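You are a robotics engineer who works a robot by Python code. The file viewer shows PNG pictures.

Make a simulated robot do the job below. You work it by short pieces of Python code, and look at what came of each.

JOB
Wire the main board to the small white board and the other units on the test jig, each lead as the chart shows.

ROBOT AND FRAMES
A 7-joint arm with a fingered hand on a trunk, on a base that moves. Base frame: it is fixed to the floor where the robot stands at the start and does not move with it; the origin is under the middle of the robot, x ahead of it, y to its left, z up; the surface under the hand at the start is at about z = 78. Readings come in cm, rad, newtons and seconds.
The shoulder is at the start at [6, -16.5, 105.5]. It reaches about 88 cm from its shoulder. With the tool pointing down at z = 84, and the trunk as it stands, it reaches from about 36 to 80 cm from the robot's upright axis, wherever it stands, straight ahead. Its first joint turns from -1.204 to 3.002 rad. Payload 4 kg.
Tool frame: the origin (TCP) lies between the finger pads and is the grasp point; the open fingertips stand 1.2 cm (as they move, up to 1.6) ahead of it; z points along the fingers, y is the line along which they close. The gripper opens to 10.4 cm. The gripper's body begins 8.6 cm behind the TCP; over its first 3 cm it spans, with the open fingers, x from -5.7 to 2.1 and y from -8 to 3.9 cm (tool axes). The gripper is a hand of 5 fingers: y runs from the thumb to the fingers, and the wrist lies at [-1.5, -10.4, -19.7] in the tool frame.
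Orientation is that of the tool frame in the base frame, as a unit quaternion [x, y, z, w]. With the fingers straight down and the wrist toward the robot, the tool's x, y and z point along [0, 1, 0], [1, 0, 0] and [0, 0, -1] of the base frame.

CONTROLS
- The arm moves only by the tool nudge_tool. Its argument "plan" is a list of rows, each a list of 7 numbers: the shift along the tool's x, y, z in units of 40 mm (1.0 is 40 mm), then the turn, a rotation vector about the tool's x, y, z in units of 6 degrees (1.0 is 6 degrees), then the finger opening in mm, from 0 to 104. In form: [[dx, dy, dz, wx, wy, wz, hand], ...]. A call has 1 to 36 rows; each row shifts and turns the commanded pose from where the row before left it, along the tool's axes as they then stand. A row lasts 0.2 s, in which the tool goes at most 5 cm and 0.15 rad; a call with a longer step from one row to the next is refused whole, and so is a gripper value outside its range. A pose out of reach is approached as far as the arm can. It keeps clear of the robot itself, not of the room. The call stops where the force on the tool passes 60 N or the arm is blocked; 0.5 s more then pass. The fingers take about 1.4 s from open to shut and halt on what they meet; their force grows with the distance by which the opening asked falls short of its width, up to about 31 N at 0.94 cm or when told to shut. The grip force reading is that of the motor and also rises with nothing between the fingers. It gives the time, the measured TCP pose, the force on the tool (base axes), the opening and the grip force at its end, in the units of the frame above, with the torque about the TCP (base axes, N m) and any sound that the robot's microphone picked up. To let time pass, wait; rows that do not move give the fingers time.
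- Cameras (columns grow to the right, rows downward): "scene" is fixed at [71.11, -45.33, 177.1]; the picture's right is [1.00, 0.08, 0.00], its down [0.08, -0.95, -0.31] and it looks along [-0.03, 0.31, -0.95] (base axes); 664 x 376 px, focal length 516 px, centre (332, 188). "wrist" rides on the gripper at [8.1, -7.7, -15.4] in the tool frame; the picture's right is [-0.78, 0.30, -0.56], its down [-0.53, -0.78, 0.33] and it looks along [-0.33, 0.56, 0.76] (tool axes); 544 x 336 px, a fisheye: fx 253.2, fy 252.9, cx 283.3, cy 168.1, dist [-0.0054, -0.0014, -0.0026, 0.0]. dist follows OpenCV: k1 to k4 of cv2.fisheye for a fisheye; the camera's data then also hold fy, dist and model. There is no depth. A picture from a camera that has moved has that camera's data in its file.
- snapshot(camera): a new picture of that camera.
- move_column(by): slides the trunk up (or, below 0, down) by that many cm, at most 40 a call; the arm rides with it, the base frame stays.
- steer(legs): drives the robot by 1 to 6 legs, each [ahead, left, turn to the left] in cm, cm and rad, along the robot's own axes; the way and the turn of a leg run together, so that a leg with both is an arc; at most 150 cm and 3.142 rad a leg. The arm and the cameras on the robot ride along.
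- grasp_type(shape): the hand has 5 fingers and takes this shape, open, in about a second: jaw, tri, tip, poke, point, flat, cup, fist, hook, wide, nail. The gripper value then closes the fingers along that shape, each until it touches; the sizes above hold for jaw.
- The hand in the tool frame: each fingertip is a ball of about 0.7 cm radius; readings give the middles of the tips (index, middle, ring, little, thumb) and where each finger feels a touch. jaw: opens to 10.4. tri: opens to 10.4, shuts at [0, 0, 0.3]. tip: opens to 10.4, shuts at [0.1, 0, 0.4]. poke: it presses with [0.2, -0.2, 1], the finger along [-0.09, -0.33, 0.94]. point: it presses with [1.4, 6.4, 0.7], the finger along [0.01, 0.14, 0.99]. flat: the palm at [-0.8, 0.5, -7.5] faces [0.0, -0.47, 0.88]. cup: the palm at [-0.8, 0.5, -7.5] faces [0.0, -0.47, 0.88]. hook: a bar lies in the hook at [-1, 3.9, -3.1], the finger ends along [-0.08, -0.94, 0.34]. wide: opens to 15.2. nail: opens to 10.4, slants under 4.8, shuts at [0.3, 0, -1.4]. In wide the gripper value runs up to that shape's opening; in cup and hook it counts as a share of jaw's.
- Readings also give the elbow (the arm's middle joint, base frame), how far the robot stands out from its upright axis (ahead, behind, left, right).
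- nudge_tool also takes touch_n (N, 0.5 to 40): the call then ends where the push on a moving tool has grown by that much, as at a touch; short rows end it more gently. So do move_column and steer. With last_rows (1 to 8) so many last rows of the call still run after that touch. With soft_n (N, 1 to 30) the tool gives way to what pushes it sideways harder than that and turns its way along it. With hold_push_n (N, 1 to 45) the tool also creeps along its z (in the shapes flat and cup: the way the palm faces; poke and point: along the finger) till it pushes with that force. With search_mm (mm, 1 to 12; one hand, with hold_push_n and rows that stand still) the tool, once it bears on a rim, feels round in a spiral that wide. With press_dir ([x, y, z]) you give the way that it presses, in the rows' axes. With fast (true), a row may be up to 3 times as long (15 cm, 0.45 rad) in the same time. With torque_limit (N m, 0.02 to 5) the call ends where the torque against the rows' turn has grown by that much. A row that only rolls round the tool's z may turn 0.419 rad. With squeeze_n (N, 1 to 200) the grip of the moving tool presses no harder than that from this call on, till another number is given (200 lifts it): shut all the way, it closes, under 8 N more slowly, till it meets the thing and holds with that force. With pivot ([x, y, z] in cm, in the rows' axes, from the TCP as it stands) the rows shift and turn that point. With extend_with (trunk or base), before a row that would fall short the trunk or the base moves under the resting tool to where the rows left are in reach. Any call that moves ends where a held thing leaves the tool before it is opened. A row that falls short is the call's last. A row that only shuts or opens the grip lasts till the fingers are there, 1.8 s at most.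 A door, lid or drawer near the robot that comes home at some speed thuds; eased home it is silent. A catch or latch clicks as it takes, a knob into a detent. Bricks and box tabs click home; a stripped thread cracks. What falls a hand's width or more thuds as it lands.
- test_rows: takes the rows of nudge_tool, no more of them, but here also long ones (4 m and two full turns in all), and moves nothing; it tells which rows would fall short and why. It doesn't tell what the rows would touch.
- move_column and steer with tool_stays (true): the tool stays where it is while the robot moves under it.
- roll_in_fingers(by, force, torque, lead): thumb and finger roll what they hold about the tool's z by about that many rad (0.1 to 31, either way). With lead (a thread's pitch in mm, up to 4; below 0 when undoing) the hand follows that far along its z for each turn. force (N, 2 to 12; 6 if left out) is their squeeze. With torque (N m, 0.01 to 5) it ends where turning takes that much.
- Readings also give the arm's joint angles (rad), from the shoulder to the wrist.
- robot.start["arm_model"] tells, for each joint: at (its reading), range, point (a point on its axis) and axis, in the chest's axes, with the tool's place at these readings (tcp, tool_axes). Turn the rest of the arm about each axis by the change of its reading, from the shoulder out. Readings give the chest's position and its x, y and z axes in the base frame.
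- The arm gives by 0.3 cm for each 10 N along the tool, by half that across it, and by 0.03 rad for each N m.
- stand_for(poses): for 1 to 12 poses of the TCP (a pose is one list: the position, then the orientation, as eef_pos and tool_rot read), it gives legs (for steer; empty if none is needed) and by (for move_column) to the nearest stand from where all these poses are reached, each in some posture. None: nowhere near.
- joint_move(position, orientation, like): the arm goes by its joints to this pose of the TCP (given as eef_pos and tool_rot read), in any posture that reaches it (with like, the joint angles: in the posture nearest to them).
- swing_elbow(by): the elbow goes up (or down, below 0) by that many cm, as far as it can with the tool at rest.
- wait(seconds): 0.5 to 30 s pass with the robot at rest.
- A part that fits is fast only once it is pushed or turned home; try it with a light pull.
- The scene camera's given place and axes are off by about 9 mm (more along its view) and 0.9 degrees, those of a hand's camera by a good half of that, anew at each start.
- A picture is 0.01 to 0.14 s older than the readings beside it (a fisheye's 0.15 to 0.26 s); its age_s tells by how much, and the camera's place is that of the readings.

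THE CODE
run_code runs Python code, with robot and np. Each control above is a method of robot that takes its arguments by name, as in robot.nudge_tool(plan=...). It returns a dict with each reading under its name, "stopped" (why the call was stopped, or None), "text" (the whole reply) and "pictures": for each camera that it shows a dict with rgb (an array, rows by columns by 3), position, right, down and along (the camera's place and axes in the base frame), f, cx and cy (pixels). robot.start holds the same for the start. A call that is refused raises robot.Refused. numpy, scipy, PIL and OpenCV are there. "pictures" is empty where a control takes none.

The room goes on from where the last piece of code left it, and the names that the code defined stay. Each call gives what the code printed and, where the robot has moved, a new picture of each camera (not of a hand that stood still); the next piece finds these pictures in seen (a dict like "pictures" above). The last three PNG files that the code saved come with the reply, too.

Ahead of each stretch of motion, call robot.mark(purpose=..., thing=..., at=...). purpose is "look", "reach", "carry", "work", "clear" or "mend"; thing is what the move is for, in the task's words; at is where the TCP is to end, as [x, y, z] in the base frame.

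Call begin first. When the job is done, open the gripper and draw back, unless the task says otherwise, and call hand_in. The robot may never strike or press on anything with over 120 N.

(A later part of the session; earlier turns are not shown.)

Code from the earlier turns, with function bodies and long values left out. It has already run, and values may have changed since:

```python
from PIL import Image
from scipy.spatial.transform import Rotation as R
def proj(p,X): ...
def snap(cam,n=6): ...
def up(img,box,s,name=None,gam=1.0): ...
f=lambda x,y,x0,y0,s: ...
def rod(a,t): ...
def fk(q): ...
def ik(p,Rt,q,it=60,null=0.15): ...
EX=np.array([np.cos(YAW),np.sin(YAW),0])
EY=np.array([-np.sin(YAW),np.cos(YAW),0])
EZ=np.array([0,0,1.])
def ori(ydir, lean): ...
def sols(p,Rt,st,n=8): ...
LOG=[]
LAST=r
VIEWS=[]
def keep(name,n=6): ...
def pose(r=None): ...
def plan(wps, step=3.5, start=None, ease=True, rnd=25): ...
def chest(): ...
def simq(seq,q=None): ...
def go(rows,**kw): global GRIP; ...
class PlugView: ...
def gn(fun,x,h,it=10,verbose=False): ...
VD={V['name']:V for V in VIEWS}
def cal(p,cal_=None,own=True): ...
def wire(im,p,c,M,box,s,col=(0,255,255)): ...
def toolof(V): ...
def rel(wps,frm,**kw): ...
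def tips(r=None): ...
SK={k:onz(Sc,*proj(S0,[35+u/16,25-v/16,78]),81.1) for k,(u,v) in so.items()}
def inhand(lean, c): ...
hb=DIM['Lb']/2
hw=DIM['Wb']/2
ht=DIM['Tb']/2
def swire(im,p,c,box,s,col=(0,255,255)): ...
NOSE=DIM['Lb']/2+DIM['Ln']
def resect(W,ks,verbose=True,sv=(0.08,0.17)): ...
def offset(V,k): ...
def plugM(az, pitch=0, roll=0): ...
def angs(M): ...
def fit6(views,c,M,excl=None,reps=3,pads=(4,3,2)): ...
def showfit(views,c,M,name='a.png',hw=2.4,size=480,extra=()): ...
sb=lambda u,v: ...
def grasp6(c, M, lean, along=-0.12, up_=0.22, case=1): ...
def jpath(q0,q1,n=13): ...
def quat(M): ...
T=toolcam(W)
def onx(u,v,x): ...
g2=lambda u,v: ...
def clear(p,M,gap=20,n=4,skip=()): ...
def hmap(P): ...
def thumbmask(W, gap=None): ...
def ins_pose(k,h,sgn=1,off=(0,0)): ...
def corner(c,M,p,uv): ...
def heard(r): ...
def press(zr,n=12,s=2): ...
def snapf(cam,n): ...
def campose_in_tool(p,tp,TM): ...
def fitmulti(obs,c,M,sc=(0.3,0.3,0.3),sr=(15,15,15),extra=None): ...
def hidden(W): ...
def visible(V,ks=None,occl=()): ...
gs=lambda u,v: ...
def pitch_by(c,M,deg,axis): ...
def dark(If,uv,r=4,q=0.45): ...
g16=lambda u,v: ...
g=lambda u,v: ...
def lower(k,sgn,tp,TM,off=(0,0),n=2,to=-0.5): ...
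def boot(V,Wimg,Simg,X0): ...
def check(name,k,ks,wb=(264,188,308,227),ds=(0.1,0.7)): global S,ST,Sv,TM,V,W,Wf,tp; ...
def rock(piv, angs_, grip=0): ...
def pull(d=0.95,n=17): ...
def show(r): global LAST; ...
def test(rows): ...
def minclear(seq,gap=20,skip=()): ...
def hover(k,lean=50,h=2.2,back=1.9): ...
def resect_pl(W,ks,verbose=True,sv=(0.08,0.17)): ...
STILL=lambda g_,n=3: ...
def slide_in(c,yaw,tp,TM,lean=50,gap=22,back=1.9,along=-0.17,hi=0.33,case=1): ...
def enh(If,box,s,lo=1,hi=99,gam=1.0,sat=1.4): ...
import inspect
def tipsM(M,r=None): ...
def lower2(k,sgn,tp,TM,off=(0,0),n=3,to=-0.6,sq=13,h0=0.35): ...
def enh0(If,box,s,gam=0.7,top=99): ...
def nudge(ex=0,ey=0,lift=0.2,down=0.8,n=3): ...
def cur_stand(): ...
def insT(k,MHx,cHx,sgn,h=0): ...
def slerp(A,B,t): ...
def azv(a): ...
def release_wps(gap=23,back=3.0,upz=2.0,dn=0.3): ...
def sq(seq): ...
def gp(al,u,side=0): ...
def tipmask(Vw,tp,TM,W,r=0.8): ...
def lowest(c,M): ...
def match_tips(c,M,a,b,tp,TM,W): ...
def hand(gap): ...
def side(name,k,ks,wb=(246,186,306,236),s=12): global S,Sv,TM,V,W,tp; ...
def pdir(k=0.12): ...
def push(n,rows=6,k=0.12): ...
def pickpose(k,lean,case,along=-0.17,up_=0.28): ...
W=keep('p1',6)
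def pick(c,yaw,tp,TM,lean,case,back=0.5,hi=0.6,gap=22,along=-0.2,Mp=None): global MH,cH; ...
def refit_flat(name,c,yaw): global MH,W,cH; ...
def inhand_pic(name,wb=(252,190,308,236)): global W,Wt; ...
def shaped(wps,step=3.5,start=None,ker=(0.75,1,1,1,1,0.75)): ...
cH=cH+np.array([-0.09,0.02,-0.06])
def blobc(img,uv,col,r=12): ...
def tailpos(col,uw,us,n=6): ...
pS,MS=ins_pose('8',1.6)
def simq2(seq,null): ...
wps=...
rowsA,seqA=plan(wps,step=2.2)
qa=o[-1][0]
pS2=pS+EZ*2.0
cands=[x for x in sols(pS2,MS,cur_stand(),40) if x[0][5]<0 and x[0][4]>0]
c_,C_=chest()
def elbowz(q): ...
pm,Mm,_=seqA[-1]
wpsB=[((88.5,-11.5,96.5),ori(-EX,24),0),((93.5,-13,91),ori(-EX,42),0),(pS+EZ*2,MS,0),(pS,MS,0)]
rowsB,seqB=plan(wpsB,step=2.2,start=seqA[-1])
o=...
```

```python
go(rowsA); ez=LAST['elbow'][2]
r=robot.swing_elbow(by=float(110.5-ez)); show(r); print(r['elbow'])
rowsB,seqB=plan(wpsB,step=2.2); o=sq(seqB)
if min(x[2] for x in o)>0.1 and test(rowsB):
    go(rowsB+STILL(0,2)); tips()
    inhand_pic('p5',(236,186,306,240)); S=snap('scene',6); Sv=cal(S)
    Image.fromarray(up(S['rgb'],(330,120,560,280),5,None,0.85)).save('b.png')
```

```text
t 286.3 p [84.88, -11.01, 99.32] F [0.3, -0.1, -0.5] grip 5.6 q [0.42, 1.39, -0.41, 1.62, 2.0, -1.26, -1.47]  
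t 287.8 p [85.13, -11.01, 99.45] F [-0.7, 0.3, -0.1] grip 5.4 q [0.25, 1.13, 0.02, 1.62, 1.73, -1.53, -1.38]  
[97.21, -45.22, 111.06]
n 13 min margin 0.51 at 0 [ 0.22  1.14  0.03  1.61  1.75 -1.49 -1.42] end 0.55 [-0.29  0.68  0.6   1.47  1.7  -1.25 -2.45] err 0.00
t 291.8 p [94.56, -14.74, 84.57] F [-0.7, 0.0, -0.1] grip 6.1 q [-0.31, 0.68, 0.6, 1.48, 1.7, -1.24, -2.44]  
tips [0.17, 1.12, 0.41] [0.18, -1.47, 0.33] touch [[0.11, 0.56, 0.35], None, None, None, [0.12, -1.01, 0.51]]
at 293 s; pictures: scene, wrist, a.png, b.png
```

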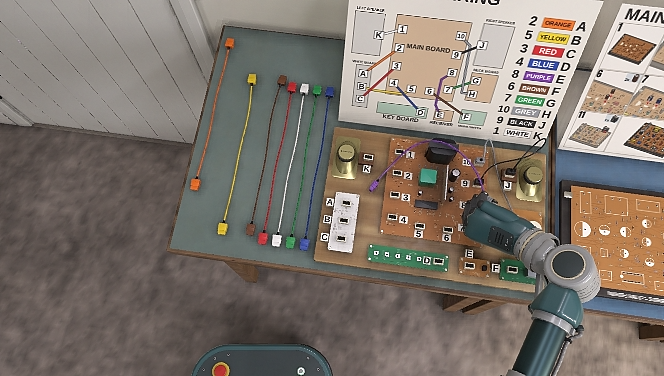

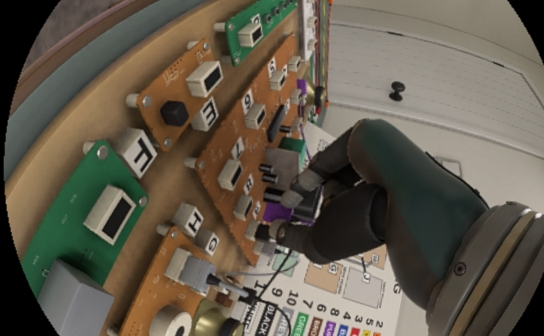

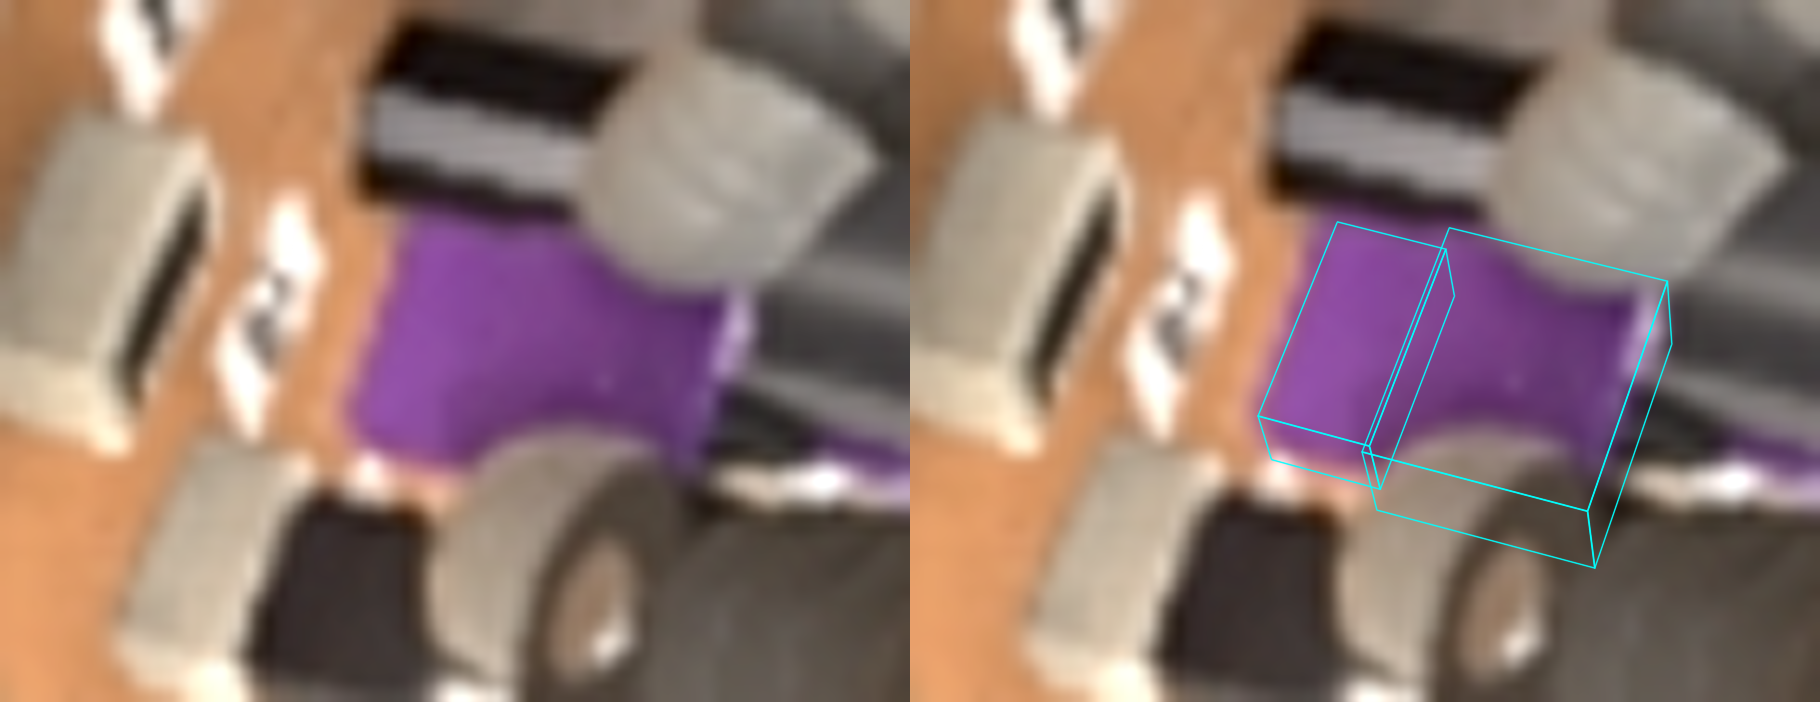

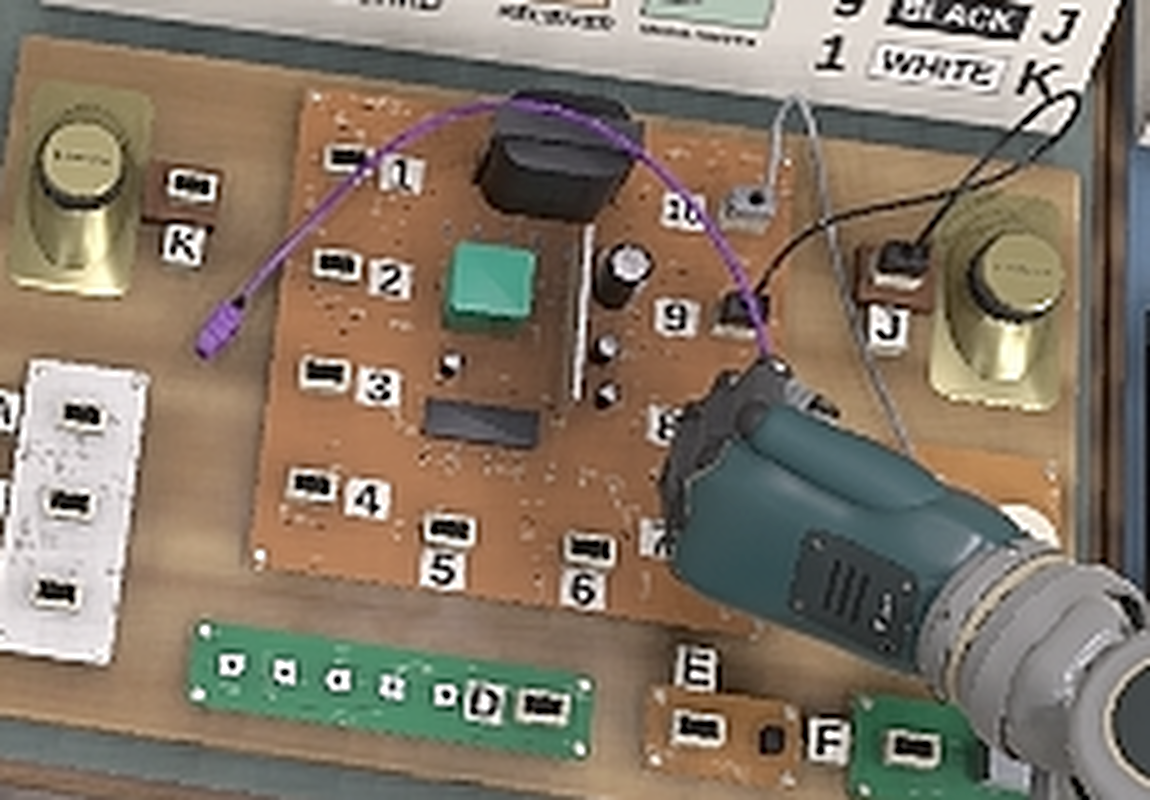

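```python
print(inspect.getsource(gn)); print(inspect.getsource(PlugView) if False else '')
def fit_inhand(W,c,M,sc=(0.15,0.06,0.15),sr=(3,3,4),reps=2,yc=None):
    Wt=dict(T); Wt['rgb']=W['rgb']; I3=np.eye(3); ex=thumbmask(W)|tipmask(Wt,np.zeros(3),I3,W,0.78)
    x=np.zeros(6); un=lambda x:(c+x[:3],M@R.from_rotvec(np.radians(x[3:])).as_matrix()); sg=np.r_[sc,sr]
    for rep in range(reps):
        pv=PlugView(Wt,*un(x),0.7,pad=3 if rep==0 else 2,excl=ex)
        for it in range(5):
            r0=pv.res(*un(x)); e=np.sqrt(np.mean(r0**2)); w=1/(e*3.5); h=np.array([.04,.04,.04,2,2,2])
            J=np.stack([(pv.res(*un(x+h*I))-pv.res(*un(x-h*I)))/(2*h@I) for I in np.eye(6)],1)*w
            A=J.T@J+np.diag(1/sg**2); b=-J.T@(r0*w)-x/sg**2
            if yc is not None: A[1,1]+=1/0.05**2; b[1]+=(yc-c[1]-x[1])/0.05**2
            x=x+np.linalg.solve(A,b)
    print('inhand dx',np.round(x,2),'e %.1f'%e); return un(x)
def ytouch(n=3):
    v=[(l['touch'][0][1]+l['touch'][4][1])/2 for l in LOG[-n:] if l.get('touch') and l['touch'][0] and l['touch'][4]]; return float(np.mean(v)) if v else None
MHn=rod(EZ,np.pi)@inhand(40,[0,0,0])[1]
print(ytouch(5))
for nm in ('p4','p5'):
    Wx=[v for v in VIEWS if v.get('name')==nm][-1]; c_,M_=fit_inhand(Wx,cH,MHn,yc=ytouch(5)); print(c_,M_[:,0],M_[:,1])
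cH,MH=c_,M_
V=resect(W,['8','7','6','E','F']); tp,TM=offset(V,'8')
wb=(232,186,306,240); s=14; im=enh0(W['rgb'],wb,s,0.8); swire(im,V,SK['8'],wb,s,(255,0,0)); wire(im,T,cH,MH,wb,s); Image.fromarray(im).save('a.png')
```

```text
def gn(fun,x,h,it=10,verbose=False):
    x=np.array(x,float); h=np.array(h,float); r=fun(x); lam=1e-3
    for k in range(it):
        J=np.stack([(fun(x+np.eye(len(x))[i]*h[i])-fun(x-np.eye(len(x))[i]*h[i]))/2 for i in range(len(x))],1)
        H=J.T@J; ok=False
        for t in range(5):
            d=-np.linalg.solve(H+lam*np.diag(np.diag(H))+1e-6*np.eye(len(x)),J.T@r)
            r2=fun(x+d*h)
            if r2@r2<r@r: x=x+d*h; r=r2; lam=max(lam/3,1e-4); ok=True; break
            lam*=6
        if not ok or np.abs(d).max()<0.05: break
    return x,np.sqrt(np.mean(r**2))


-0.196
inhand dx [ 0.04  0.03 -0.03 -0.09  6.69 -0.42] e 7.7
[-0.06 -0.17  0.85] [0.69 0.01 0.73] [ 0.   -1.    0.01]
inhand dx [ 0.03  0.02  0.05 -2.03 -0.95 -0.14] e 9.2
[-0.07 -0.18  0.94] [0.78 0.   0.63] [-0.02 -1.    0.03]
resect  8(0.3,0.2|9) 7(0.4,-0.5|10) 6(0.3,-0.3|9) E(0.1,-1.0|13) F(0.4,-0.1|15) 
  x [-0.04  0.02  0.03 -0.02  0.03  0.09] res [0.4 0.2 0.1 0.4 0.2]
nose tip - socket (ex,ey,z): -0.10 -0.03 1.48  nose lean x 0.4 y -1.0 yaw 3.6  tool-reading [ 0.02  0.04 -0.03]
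at 293 s; pictures: a.png
```

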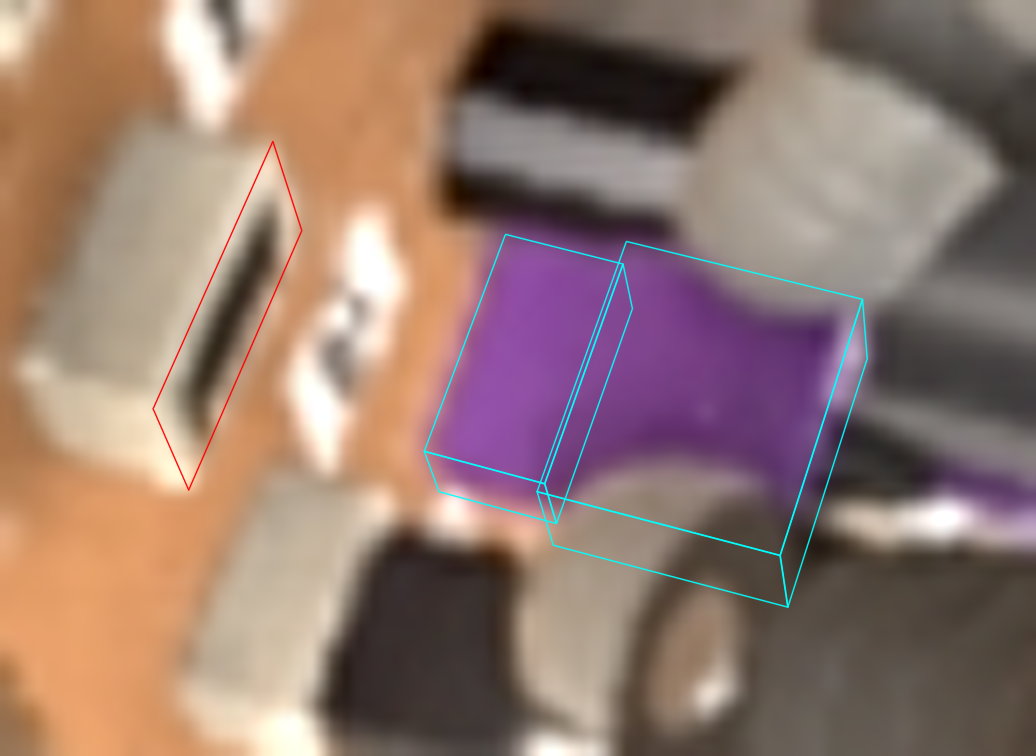

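```python
cH=np.array([-0.04,-0.19,0.86]); MH=rod(EZ,np.pi)@inhand(41.5,[0,0,0])[1]
tp,TM=offset(V,'8')
zr=lower2('8',1,tp,TM,(0,0.0)); tips(); side('p6','8',['7','6','E','F'])
```

```text
nose tip - socket (ex,ey,z): -0.08 -0.04 1.51  nose lean x 0.4 y 1.4 yaw 1.6  tool-reading [ 0.02  0.04 -0.03]
t 295.9 p [94.73, -14.64, 83.05] F [0.2, 0.0, -0.4] grip 10.2 q [-0.3, 0.67, 0.57, 1.46, 1.68, -1.22, -2.43]  STOP stopped in row 12: the force on the tool changed by as much 
depth -0.03 []
tips [0.25, 0.48, 0.16] [0.06, -1.18, 0.17] touch [[0.07, 0.23, 0.61], None, None, None, [-0.27, -1.19, 1.11]]
nose tip - socket (ex,ey,z): -0.04 -0.06 -0.10  nose lean x 0.1 y -0.4 yaw -0.1  tool-reading [-0.13 -0.01 -0.1 ]
at 296 s; pictures: scene, wrist, a.png
```

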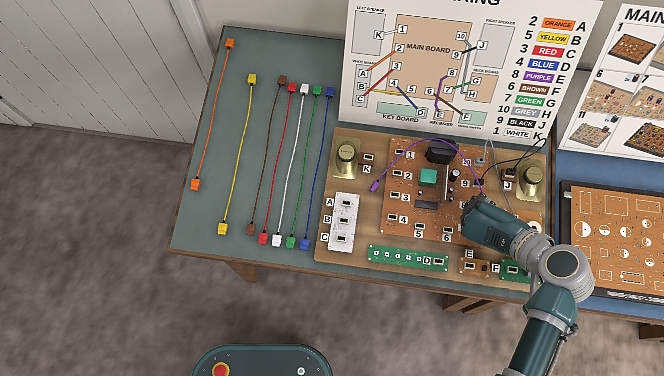

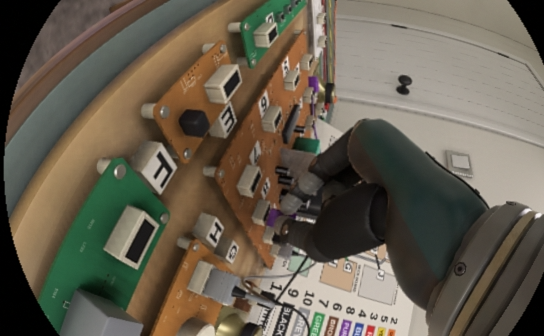

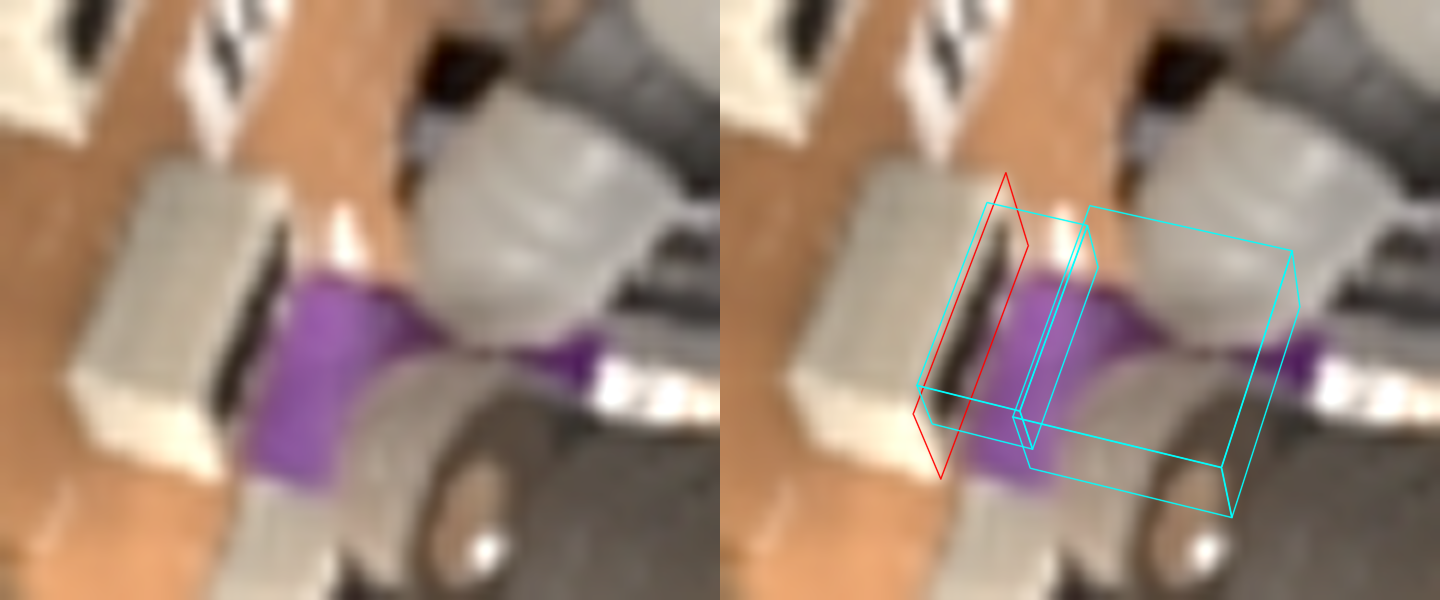

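```python
Wf=snapf('wrist',20); Sf=snapf('scene',16)
wb=(250,196,306,240); a=enh0(Wf,wb,15,0.7)
u,v=proj(Sv,SK['8']+EZ).astype(int); bx=(u-16,v-20,u+16,v+12); b=enh0(Sf,bx,660/32,0.6); b2=b.copy(); swire(b2,Sv,SK['8'],bx,660/32,(255,0,0))
Image.fromarray(np.hstack([a,b2[:660]])).save('a.png'); print(LAST['text'])
r=robot.snapshot(camera='scene'); print(r['text'])
```

```text
t: 295.9
eef_pos: [94.73, -14.64, 83.05]
tool_rot: [-0.627, 0.664, 0.278, 0.298]
wrist_force: [0.2, 0.0, -0.4]
wrist_torque: [0.03, -0.02, 0.0]
finger_gap: 0.9
grip_force: 10.2
shape: tip
fingertips: [[0.25, 0.48, 0.16], [-0.76, -0.33, -5.94], [-2.51, -0.36, -6.49], [-3.62, -0.63, -7.04], [0.06, -1.18, 0.17]]
touch: [[0.07, 0.23, 0.61], -, -, -, [-0.27, -1.19, 1.11]]
joint angles: [-0.297, 0.67, 0.574, 1.461, 1.681, -1.222, -2.428]
elbow: [89.51, -57.33, 99.57]
joints allow a turn about the tool's z of: [1.92, -3.84]
trunk travel left (down, up): [-74.1, 16.9]
robot x, y, heading: [51.03, -60.82, 1.659]
stands out: [43.6, 24.0, 24.0, 62.0]
chest position: [51.49, -60.92, 124.85]
chest axes: [[-0.0866, 0.9962, -0.0006], [-0.9962, -0.0866, 0.0038], [0.0038, 0.0009, 1.0]]
stopped in row 12: the force on the tool changed by as much as was asked; the commanded pose now lies on the row's line, as far along as the tool got
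taken
at 296 s; pictures: a.png
```

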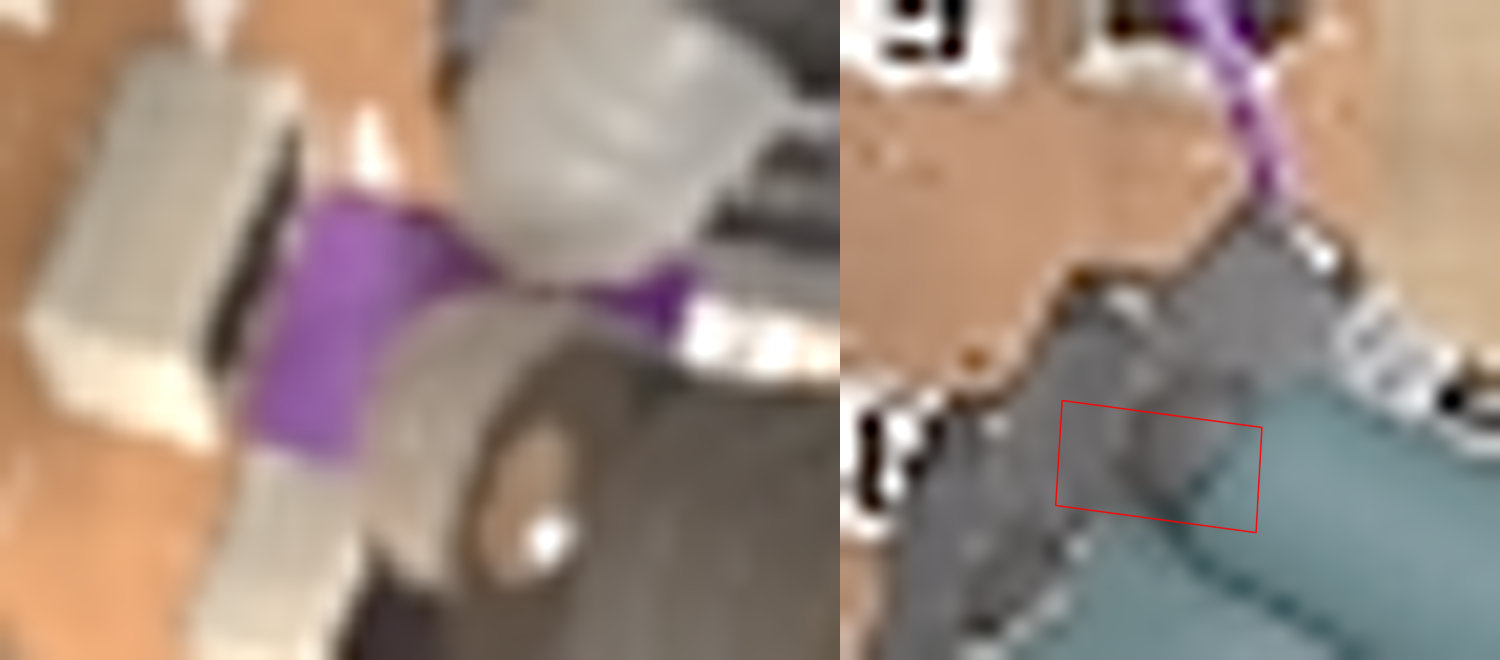

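```python
Mw=rod(EZ,np.radians(20))@np.stack([-EZ,EX,np.cross(-EZ,EX)],1); cw=np.array([95.05,-13.6,82.45])
c_=TM.T@(cw-tp); M_=TM.T@Mw
c_,M_=fit_inhand(W,c_,M_,sc=(0.2,0.2,0.2),sr=(10,8,8),reps=3); print(c_,tp+TM@c_,angs(TM@M_))
for i in(0,4): print('touch',M_.T@(np.array(LAST['touch'][i])-c_),'tip',M_.T@(np.array(LAST['fingertips'][i])-c_))
wb=(250,196,306,240); a=enh0(Wf,wb,15,0.7); wire(a,T,c_,M_,wb,15); Image.fromarray(a).save('a.png')
cW,MW=c_,M_
```

```text
inhand dx [ 0.09  0.    0.05 -8.11  1.66 -8.93] e 14.4
[-0.26 -0.38  1.19] [ 95.05 -13.62  82.35] [-169.8   80.9 -104.6]
touch [-0.02 -0.86  0.28] tip [-0.13 -1.31  0.56]
touch [-0.19  0.67  0.42] tip [-0.53  0.17  1.21]
at 296 s; pictures: a.png
```

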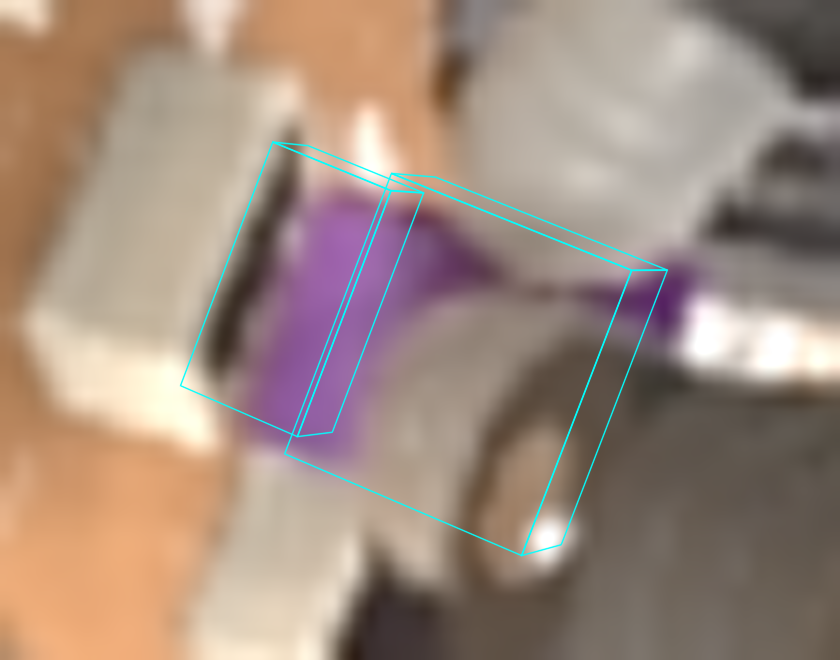

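```python
def sdbox(P):
    q=np.abs(P)-[hb,hw,ht]; return np.linalg.norm(np.maximum(q,0))+min(q.max(),0)
F_=lambda x,y:f(x,y,250,196,15)
obs=[(T,(NOSE,-0.705,0.29),F_(318,186),0.6),(T,(NOSE,0.705,0.29),F_(236,438),0.6)]
def extra(c,M):
    a=proj(T,c+M@np.array([-hb,-hw,0.2])); b=proj(T,c+M@np.array([-hb,hw,0.2])); p=np.array(F_(690,310)); n=np.array([b[1]-a[1],a[0]-b[0]]); n/=np.linalg.norm(n)
    return np.r_[[sdbox(M.T@(np.array(LAST['touch'][i])-c))/0.1 for i in(0,4)],(p-a)@n/0.7]
c_=TM.T@(cw-tp); M_=TM.T@Mw
cW,MW=fitmulti(obs,c_,M_,sc=(0.5,0.5,0.5),sr=(15,12,12),extra=extra); print(cW,tp+TM@cW,'\n',TM@MW)
for i in(0,4): print('touch',MW.T@(np.array(LAST['touch'][i])-cW),'tip',MW.T@(np.array(LAST['fingertips'][i])-cW))
a=enh0(Wf,wb,15,0.7); wire(a,T,cW,MW,wb,15); Image.fromarray(a).save('a.png')
```

```text
fit [-0.24  0.06 -0.03 -1.24 -1.11 -2.89] sd [ 0.05  0.07  0.18 12.33  8.41  4.11] res [-0.2 -0.2  0.3 -0.1]
[-0.55 -0.43  1.01] [ 95.1  -13.56  82.69] 
 [[-0.04  0.95  0.31]
 [-0.03  0.31 -0.95]
 [-1.   -0.05  0.02]]
touch [ 0.25 -0.86  0.42] tip [ 0.11 -1.26  0.76]
touch [0.25 0.68 0.38] tip [-0.1   0.32  1.24]
at 296 s; pictures: a.png
```

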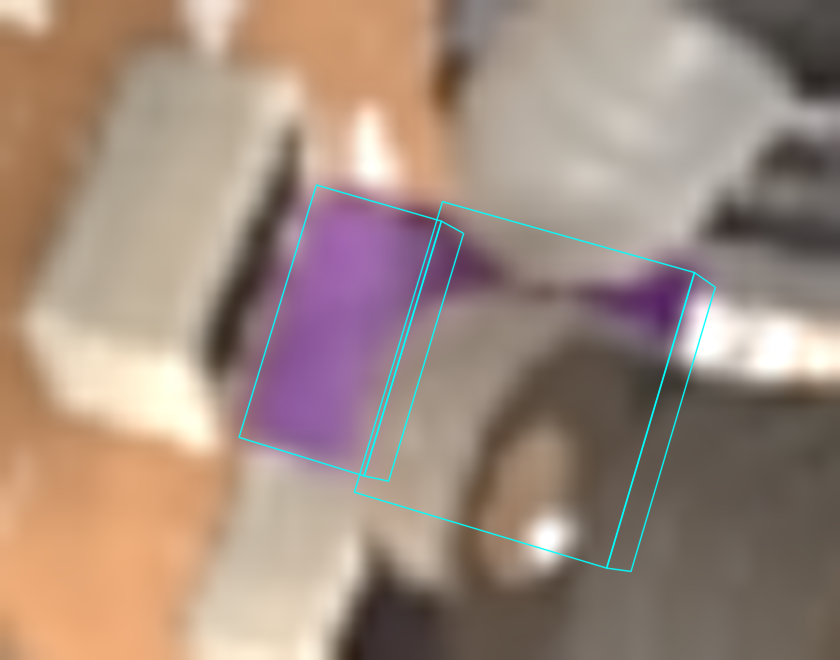

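```python
az=-93.3
Mr=plugM(az,19,-8); cr=SK['8']-EY*1.1; cr[2]=81.27
Tr=Mr@MW.T; pr=cr-Tr@cW; print(pr,Tr,angs(Tr@MHn),clear(pr,Tr,10,4))
c0=tp+TM@cW; seqw=[]
for t,dz in((0.0,0.7),(0.33,0.9),(0.66,1.1),(1,1.2)):
    Mt=slerp(TM,Tr,t); ct=c0+(cr-c0)*t+EZ*dz*(1+0.3*t); seqw.append((ct-Mt@cW,Mt,0))
seqw.append((pr+EZ*0.5,Tr,0))
rows,seq=plan(seqw,step=2.6,start=(tp,TM,0),rnd=5); o=sq(seq); print(minclear(seq,10),test(rows))
```

```text
[ 94.13 -15.14  82.28] [[-0.17 -0.97  0.18]
 [-0.92  0.09 -0.38]
 [ 0.35 -0.23 -0.91]] [-90.8  18.6  14.2] [(0.74, 'S8', 'idxtip'), (1.14, 'hs', 'idx'), (1.23, 'main', 'idx'), (1.41, 'capB', 'litK')]
n 18 min margin 0.25 at 16 [ 0.64  0.95 -0.54  0.89  1.46 -1.76 -1.51] end 0.27 [ 0.65  0.95 -0.57  0.87  1.48 -1.74 -1.52] err 0.00
(0.99, 'S8', 'idxtip', 17) True
at 296 s; pictures: scene, wrist
```

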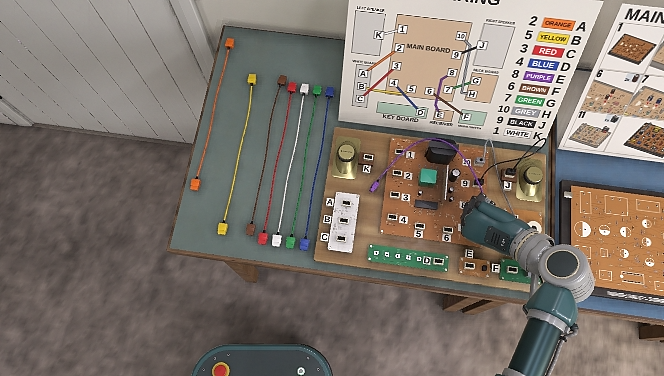

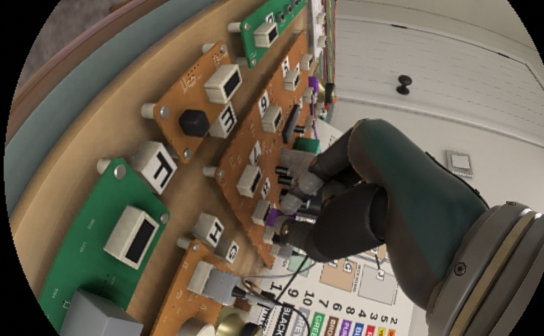

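```python
Mr=plugM(az,19,-14); Tr=Mr@MW.T; pr=cr-Tr@cW
seqw=[]
for t,dz in((0.0,0.6),(0.33,0.9),(0.66,1.1)):
    Mt=slerp(TM,Tr,t); ct=c0+(cr-c0)*t+EZ*dz*(1+0.3*t); seqw.append((ct-Mt@cW,Mt,0))
seqw.append((pr+EZ*0.9,Tr,0))
rows,seq=plan(seqw,step=2.6,start=(tp,TM,0),rnd=5); print(minclear(seq,10))
robot.mark(purpose='mend',thing='purple plug: rest it against socket 8 for a new pinch',at=list(map(float,pr)))
go(rows+STILL(0,2)); tips()
def both(name,ks,c,M,fit=True):
    global W,V,S,Sv,tp,TM
    W=keep(name,8); VD[name]=W; S=snap('scene',8); Sv=cal(S); V=resect(W,ks,False); tp,TM=toolof(V); print('tool-reading',tp-pose()[0])
    if c is None: c,M=tp+TM@cW,TM@MW
    if fit:
        ex=[thumbmask(W)|tipmask(V,tp,TM,W),tipmask(Sv,tp,TM,W,0.9)]
        c,M,e=fit6([V,Sv],c,M,excl=ex); print('plug',c,angs(M),'e %.1f'%e,'lowest %.2f'%lowest(c,M),'tips',[M.T@(tp+TM@W['tips'][i]-c) for i in(0,4)])
    showfit([V,Sv],c,M,'a.png',size=600); return c,M
c1,M1=both('p7',['7','6','E'],None,None,False)
```

```text
(1.4, 'S8', 'idxtip', 16)
t 300.6 p [94.41, -14.94, 83.3] F [-0.9, 0.7, 0.3] grip 0.1 q [0.6, 0.87, -0.3, 0.83, 1.33, -1.88, -1.63]  
tips [0.26, 0.23, 0.25] [0.0, -0.59, 0.24] touch None
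tool-reading [-0.1  -0.18  0.  ]
at 301 s; pictures: scene, wrist, a.png
```

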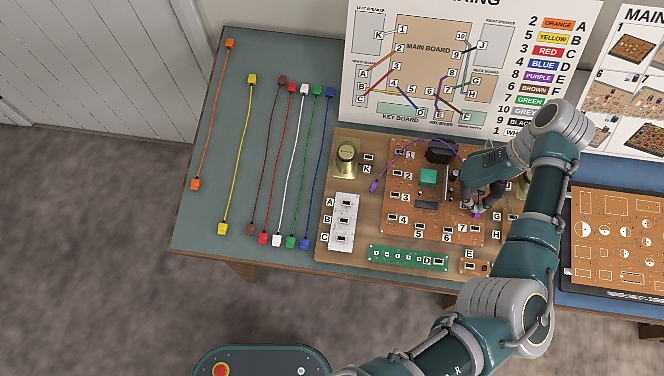

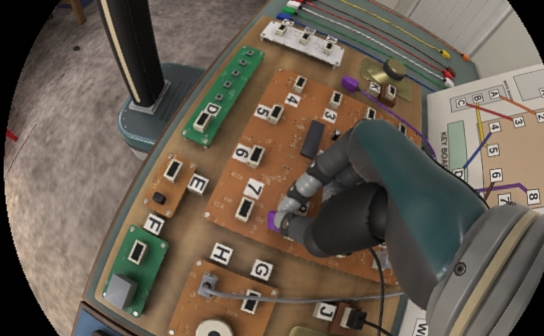

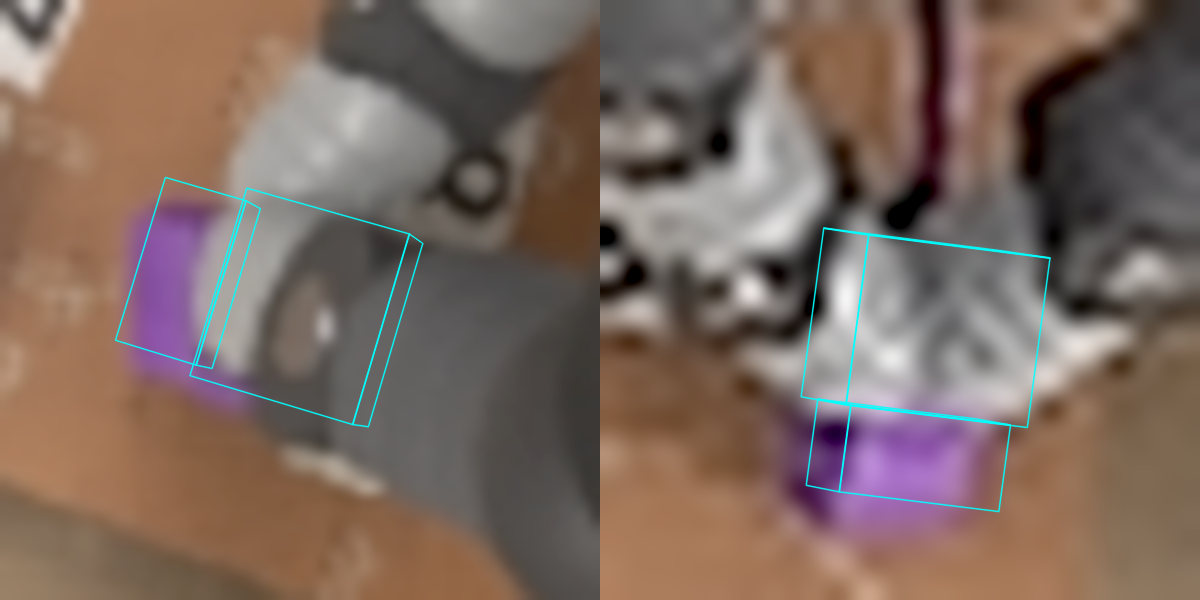

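```python
Mn=plugM(az,19,0); pn,Tn=grasp6(cr,Mn,41,along=-0.9,up_=1.3,case=2)
rows=rel([(pn,Tn,23)],(tp,TM),step=1.2,ease=False); print(len(rows),pn-tp)
go(rows+STILL(23,3)); tips()
c1,M1=both('p8',['7','6','E'],cr+np.array([-0.1,-0.1,0]),Mn,False)
```

```text
4 [ 0.51  0.68 -0.15]
t 302.8 p [94.93, -14.41, 83.3] F [0.0, -0.9, -1.2] grip 0.1 q [0.79, 0.81, -0.35, 0.47, 1.29, -1.94, -1.84]  
tips [0.05, 1.73, 0.42] [-0.01, -1.92, 0.36] touch None
tool-reading [-0.05 -0.07 -0.06]
at 309 s; pictures: scene, wrist, a.png
```

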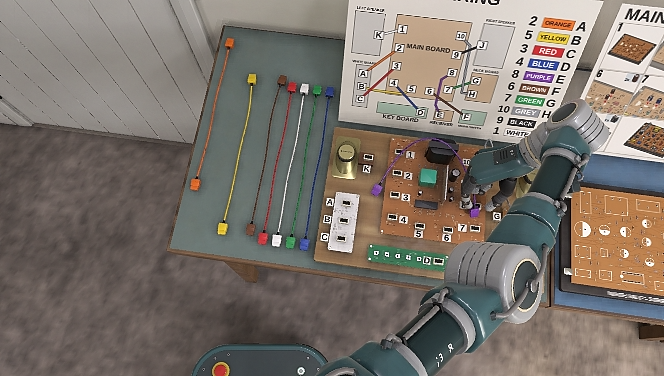

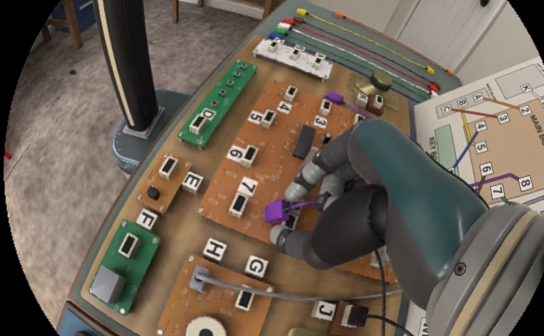

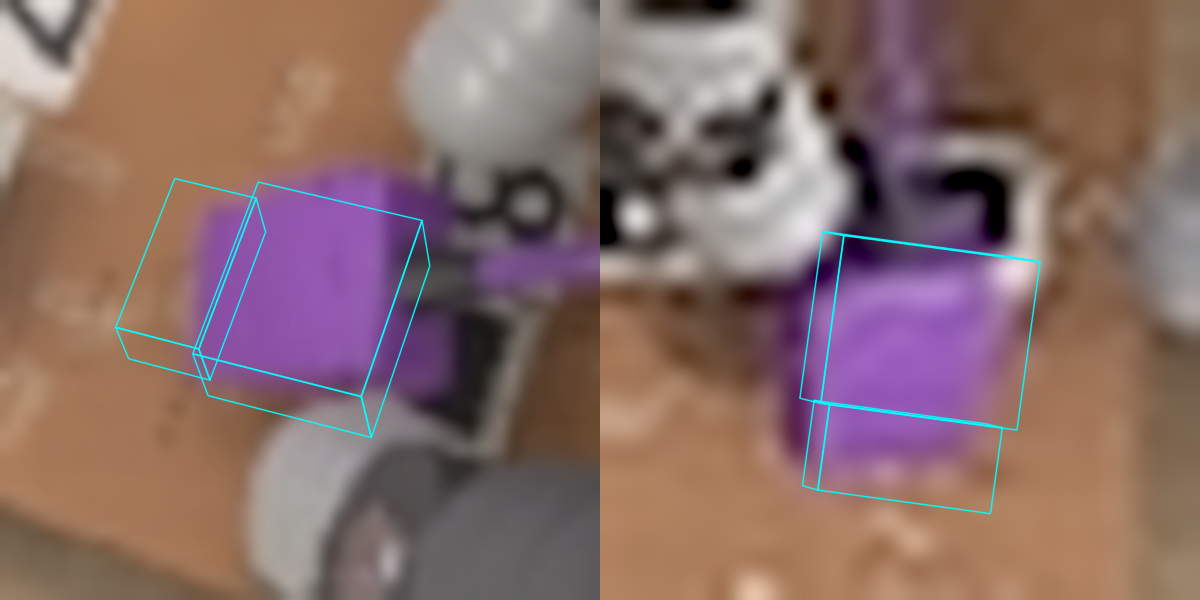

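```python
W=keep('p9',8); VD['p9']=W; S=snap('scene',8); Sv=cal(S); V=resect(W,['7','6','E'],False); tp,TM=toolof(V)
ex=[thumbmask(W)|tipmask(V,tp,TM,W),tipmask(Sv,tp,TM,W,0.9)]
res=[]
for a_,p_,r_ in ((-100,45,-10),(-105,35,-20),(-95,55,0),(-105,50,-25)):
    c,M,e=fit6([V,Sv],np.array([94.55,-15.0,81.6]),plugM(a_,p_,r_),excl=ex,reps=4); res.append((e,c,M)); print(c,angs(M),round(e,1),round(lowest(c,M),2))
e,c1,M1=min(res,key=lambda x:x[0]); showfit([V,Sv],c1,M1,'a.png',size=600)
Wf=snapf('wrist',12); Image.fromarray(enh0(Wf,(258,192,306,232),18,0.7)).save('b.png')
```

```text
[ 94.33 -15.06  81.54] [-77.   55.4  -2.7] 9.2 80.19
[ 94.34 -15.06  81.56] [-77.   55.4  -2.6] 9.2 80.21
[ 94.35 -15.06  81.58] [-76.9  55.2  -1.9] 9.4 80.24
[ 94.33 -15.06  81.53] [-76.8  55.4  -2.5] 9.2 80.19
at 309 s; pictures: a.png, b.png
```

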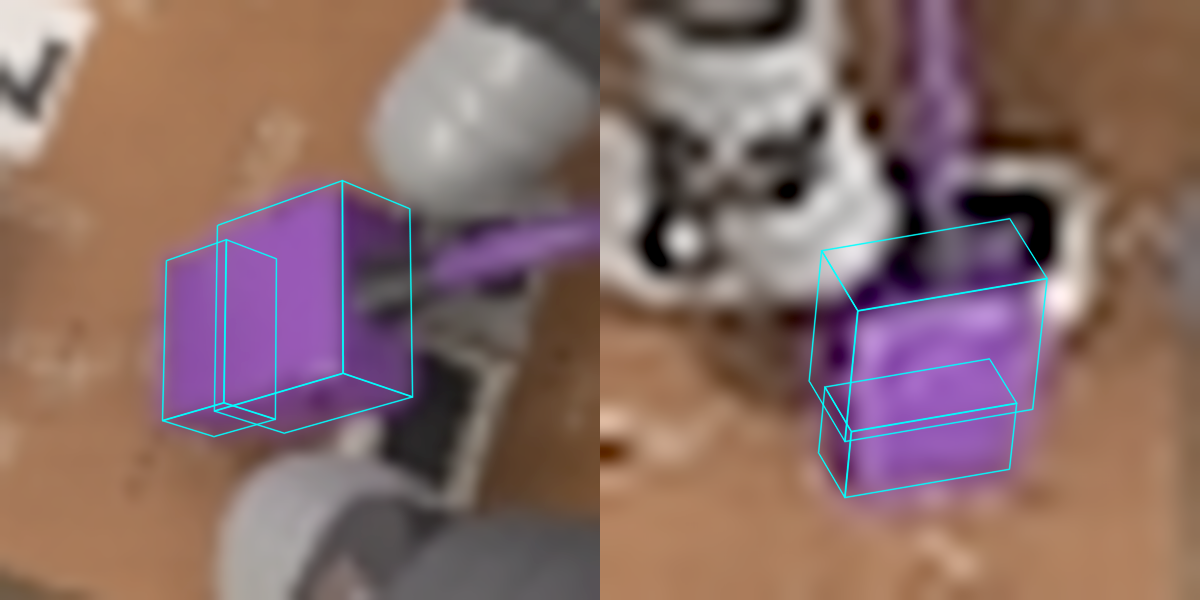

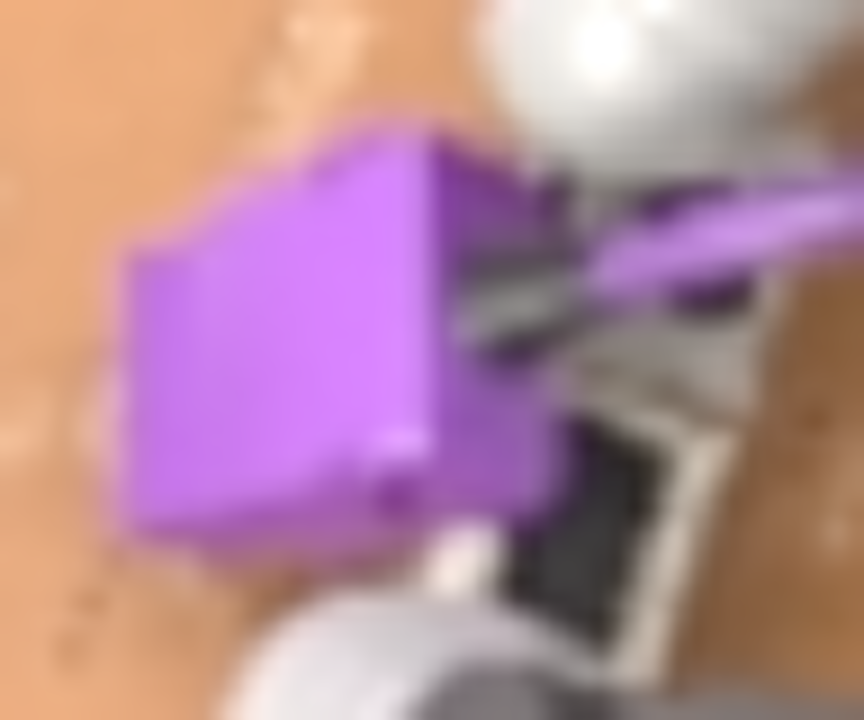

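```python
c1=np.array([94.34,-15.06,81.6])
pg,Mg=grasp6(c1,M1,45,along=-0.27,up_=0.03,case=2); pre=pg-Mg[:,2]*1.1
print(clear(pg,Mg,25,4))
rows,seq=plan([(pre,Mg,25)],start=(tp,TM,23),step=2.2,ease=False); rows+=plan([(pg,Mg,25)],start=(pre,Mg,25),step=0.35,ease=False)[0]
o=sq(seq); print(len(rows))
robot.mark(purpose='mend',thing='purple plug: new pinch at its middle',at=list(map(float,pg)))
r=go(rows+STILL(25,2),touch_n=3); tips()
c2,M2=both('p10',['7','6','E'],c1,M1)
```

```text
[(0.2, 'S8', 'thbtip'), (1.58, 'main', 'idx'), (2.15, 'S7', 'idxtip'), (2.34, 'cap1', 'idxtip')]
n 9 min margin 0.09 at 0 [ 0.74  0.84 -0.36  0.55  1.36 -1.92 -1.86] end 0.41 [ 0.31  1.09 -0.31  1.06  1.82 -1.59 -2.19] err 0.00
13
t 313.1 p [94.21, -15.08, 82.14] F [-0.4, 0.5, 1.0] grip 0.1 q [0.25, 0.94, -0.02, 1.06, 1.56, -1.72, -2.18]  
tips [0.06, 1.92, 0.37] [-0.04, -1.99, 0.33] touch None
tool-reading [-0.02 -0.05 -0.07]
plug [ 94.48 -15.18  81.7 ] [-82.5  59.5  -4.8] e 7.9 lowest 80.31 tips [array([ 0.04, -2.2 , -0.03]), array([-0.23,  1.7 , -0.24])]
at 313 s; pictures: scene, wrist, a.png
```

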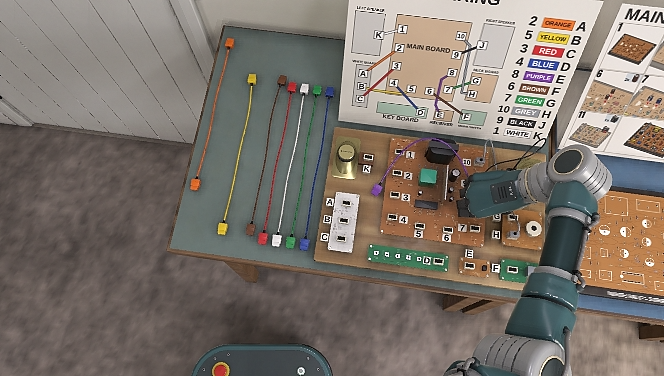

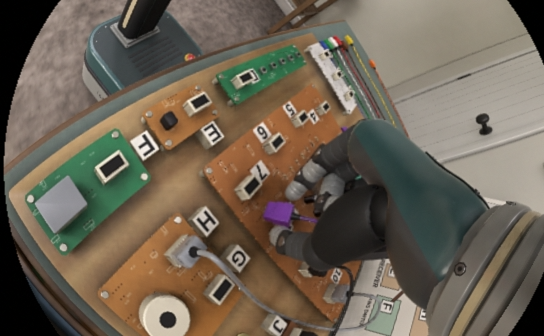

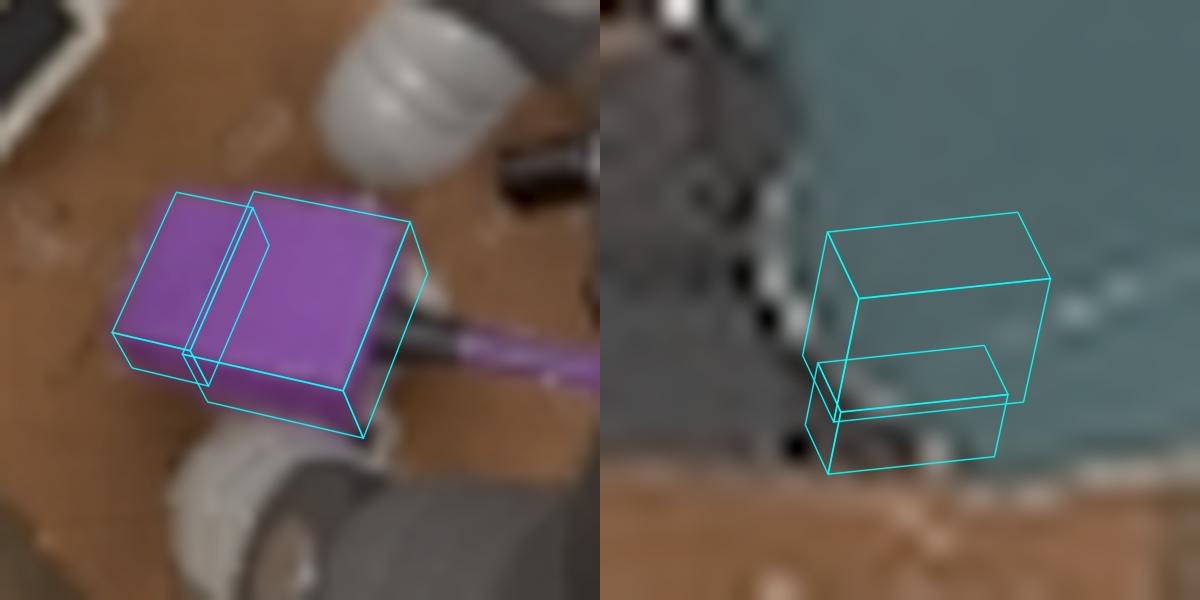

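```python
print([M1.T@(tp+TM@W['tips'][i]-c1) for i in(0,4)])
cH=TM.T@(c1-tp); MH=TM.T@M1
go([[0]*7],squeeze_n=12); tips()
W=keep('p11',8); MHn=rod(EZ,np.pi)@inhand(45,[0,0,0])[1]
cH,MH=fit_inhand(W,cH,MHn,sc=(0.12,0.1,0.12),sr=(3,2,4),yc=ytouch(1)); print(cH,MH)
wb=(252,190,308,236); im=enh0(W['rgb'],wb,13,0.8); i2=im.copy(); wire(i2,T,cH,MH,wb,13); Image.fromarray(np.hstack([im,i2])).save('a.png')
for i in(0,4): print('touch',MH.T@(np.array(LAST['touch'][i])-cH))
```

```text
[array([-0.07, -2.1 ,  0.06]), array([-0.16,  1.81,  0.03])]
t 314.2 p [94.31, -15.02, 82.3] F [1.5, -0.1, 1.6] grip 11.7 q [0.25, 0.94, -0.02, 1.05, 1.56, -1.72, -2.18]  
tips [0.27, 1.01, 0.43] [0.04, -1.51, 0.21] touch [[0.08, 0.62, 0.38], None, None, None, [-0.09, -1.24, 0.4]]
inhand dx [ 0.08 -0.11  0.15  2.7   0.44 -1.42] e 7.4
[ 0.13 -0.28  0.62] [[ 0.7   0.05  0.71]
 [ 0.02 -1.    0.05]
 [ 0.71 -0.02 -0.7 ]]
touch [-0.18 -0.9   0.17]
touch [-0.34  0.95 -0.05]
at 314 s; pictures: scene, wrist, a.png
```

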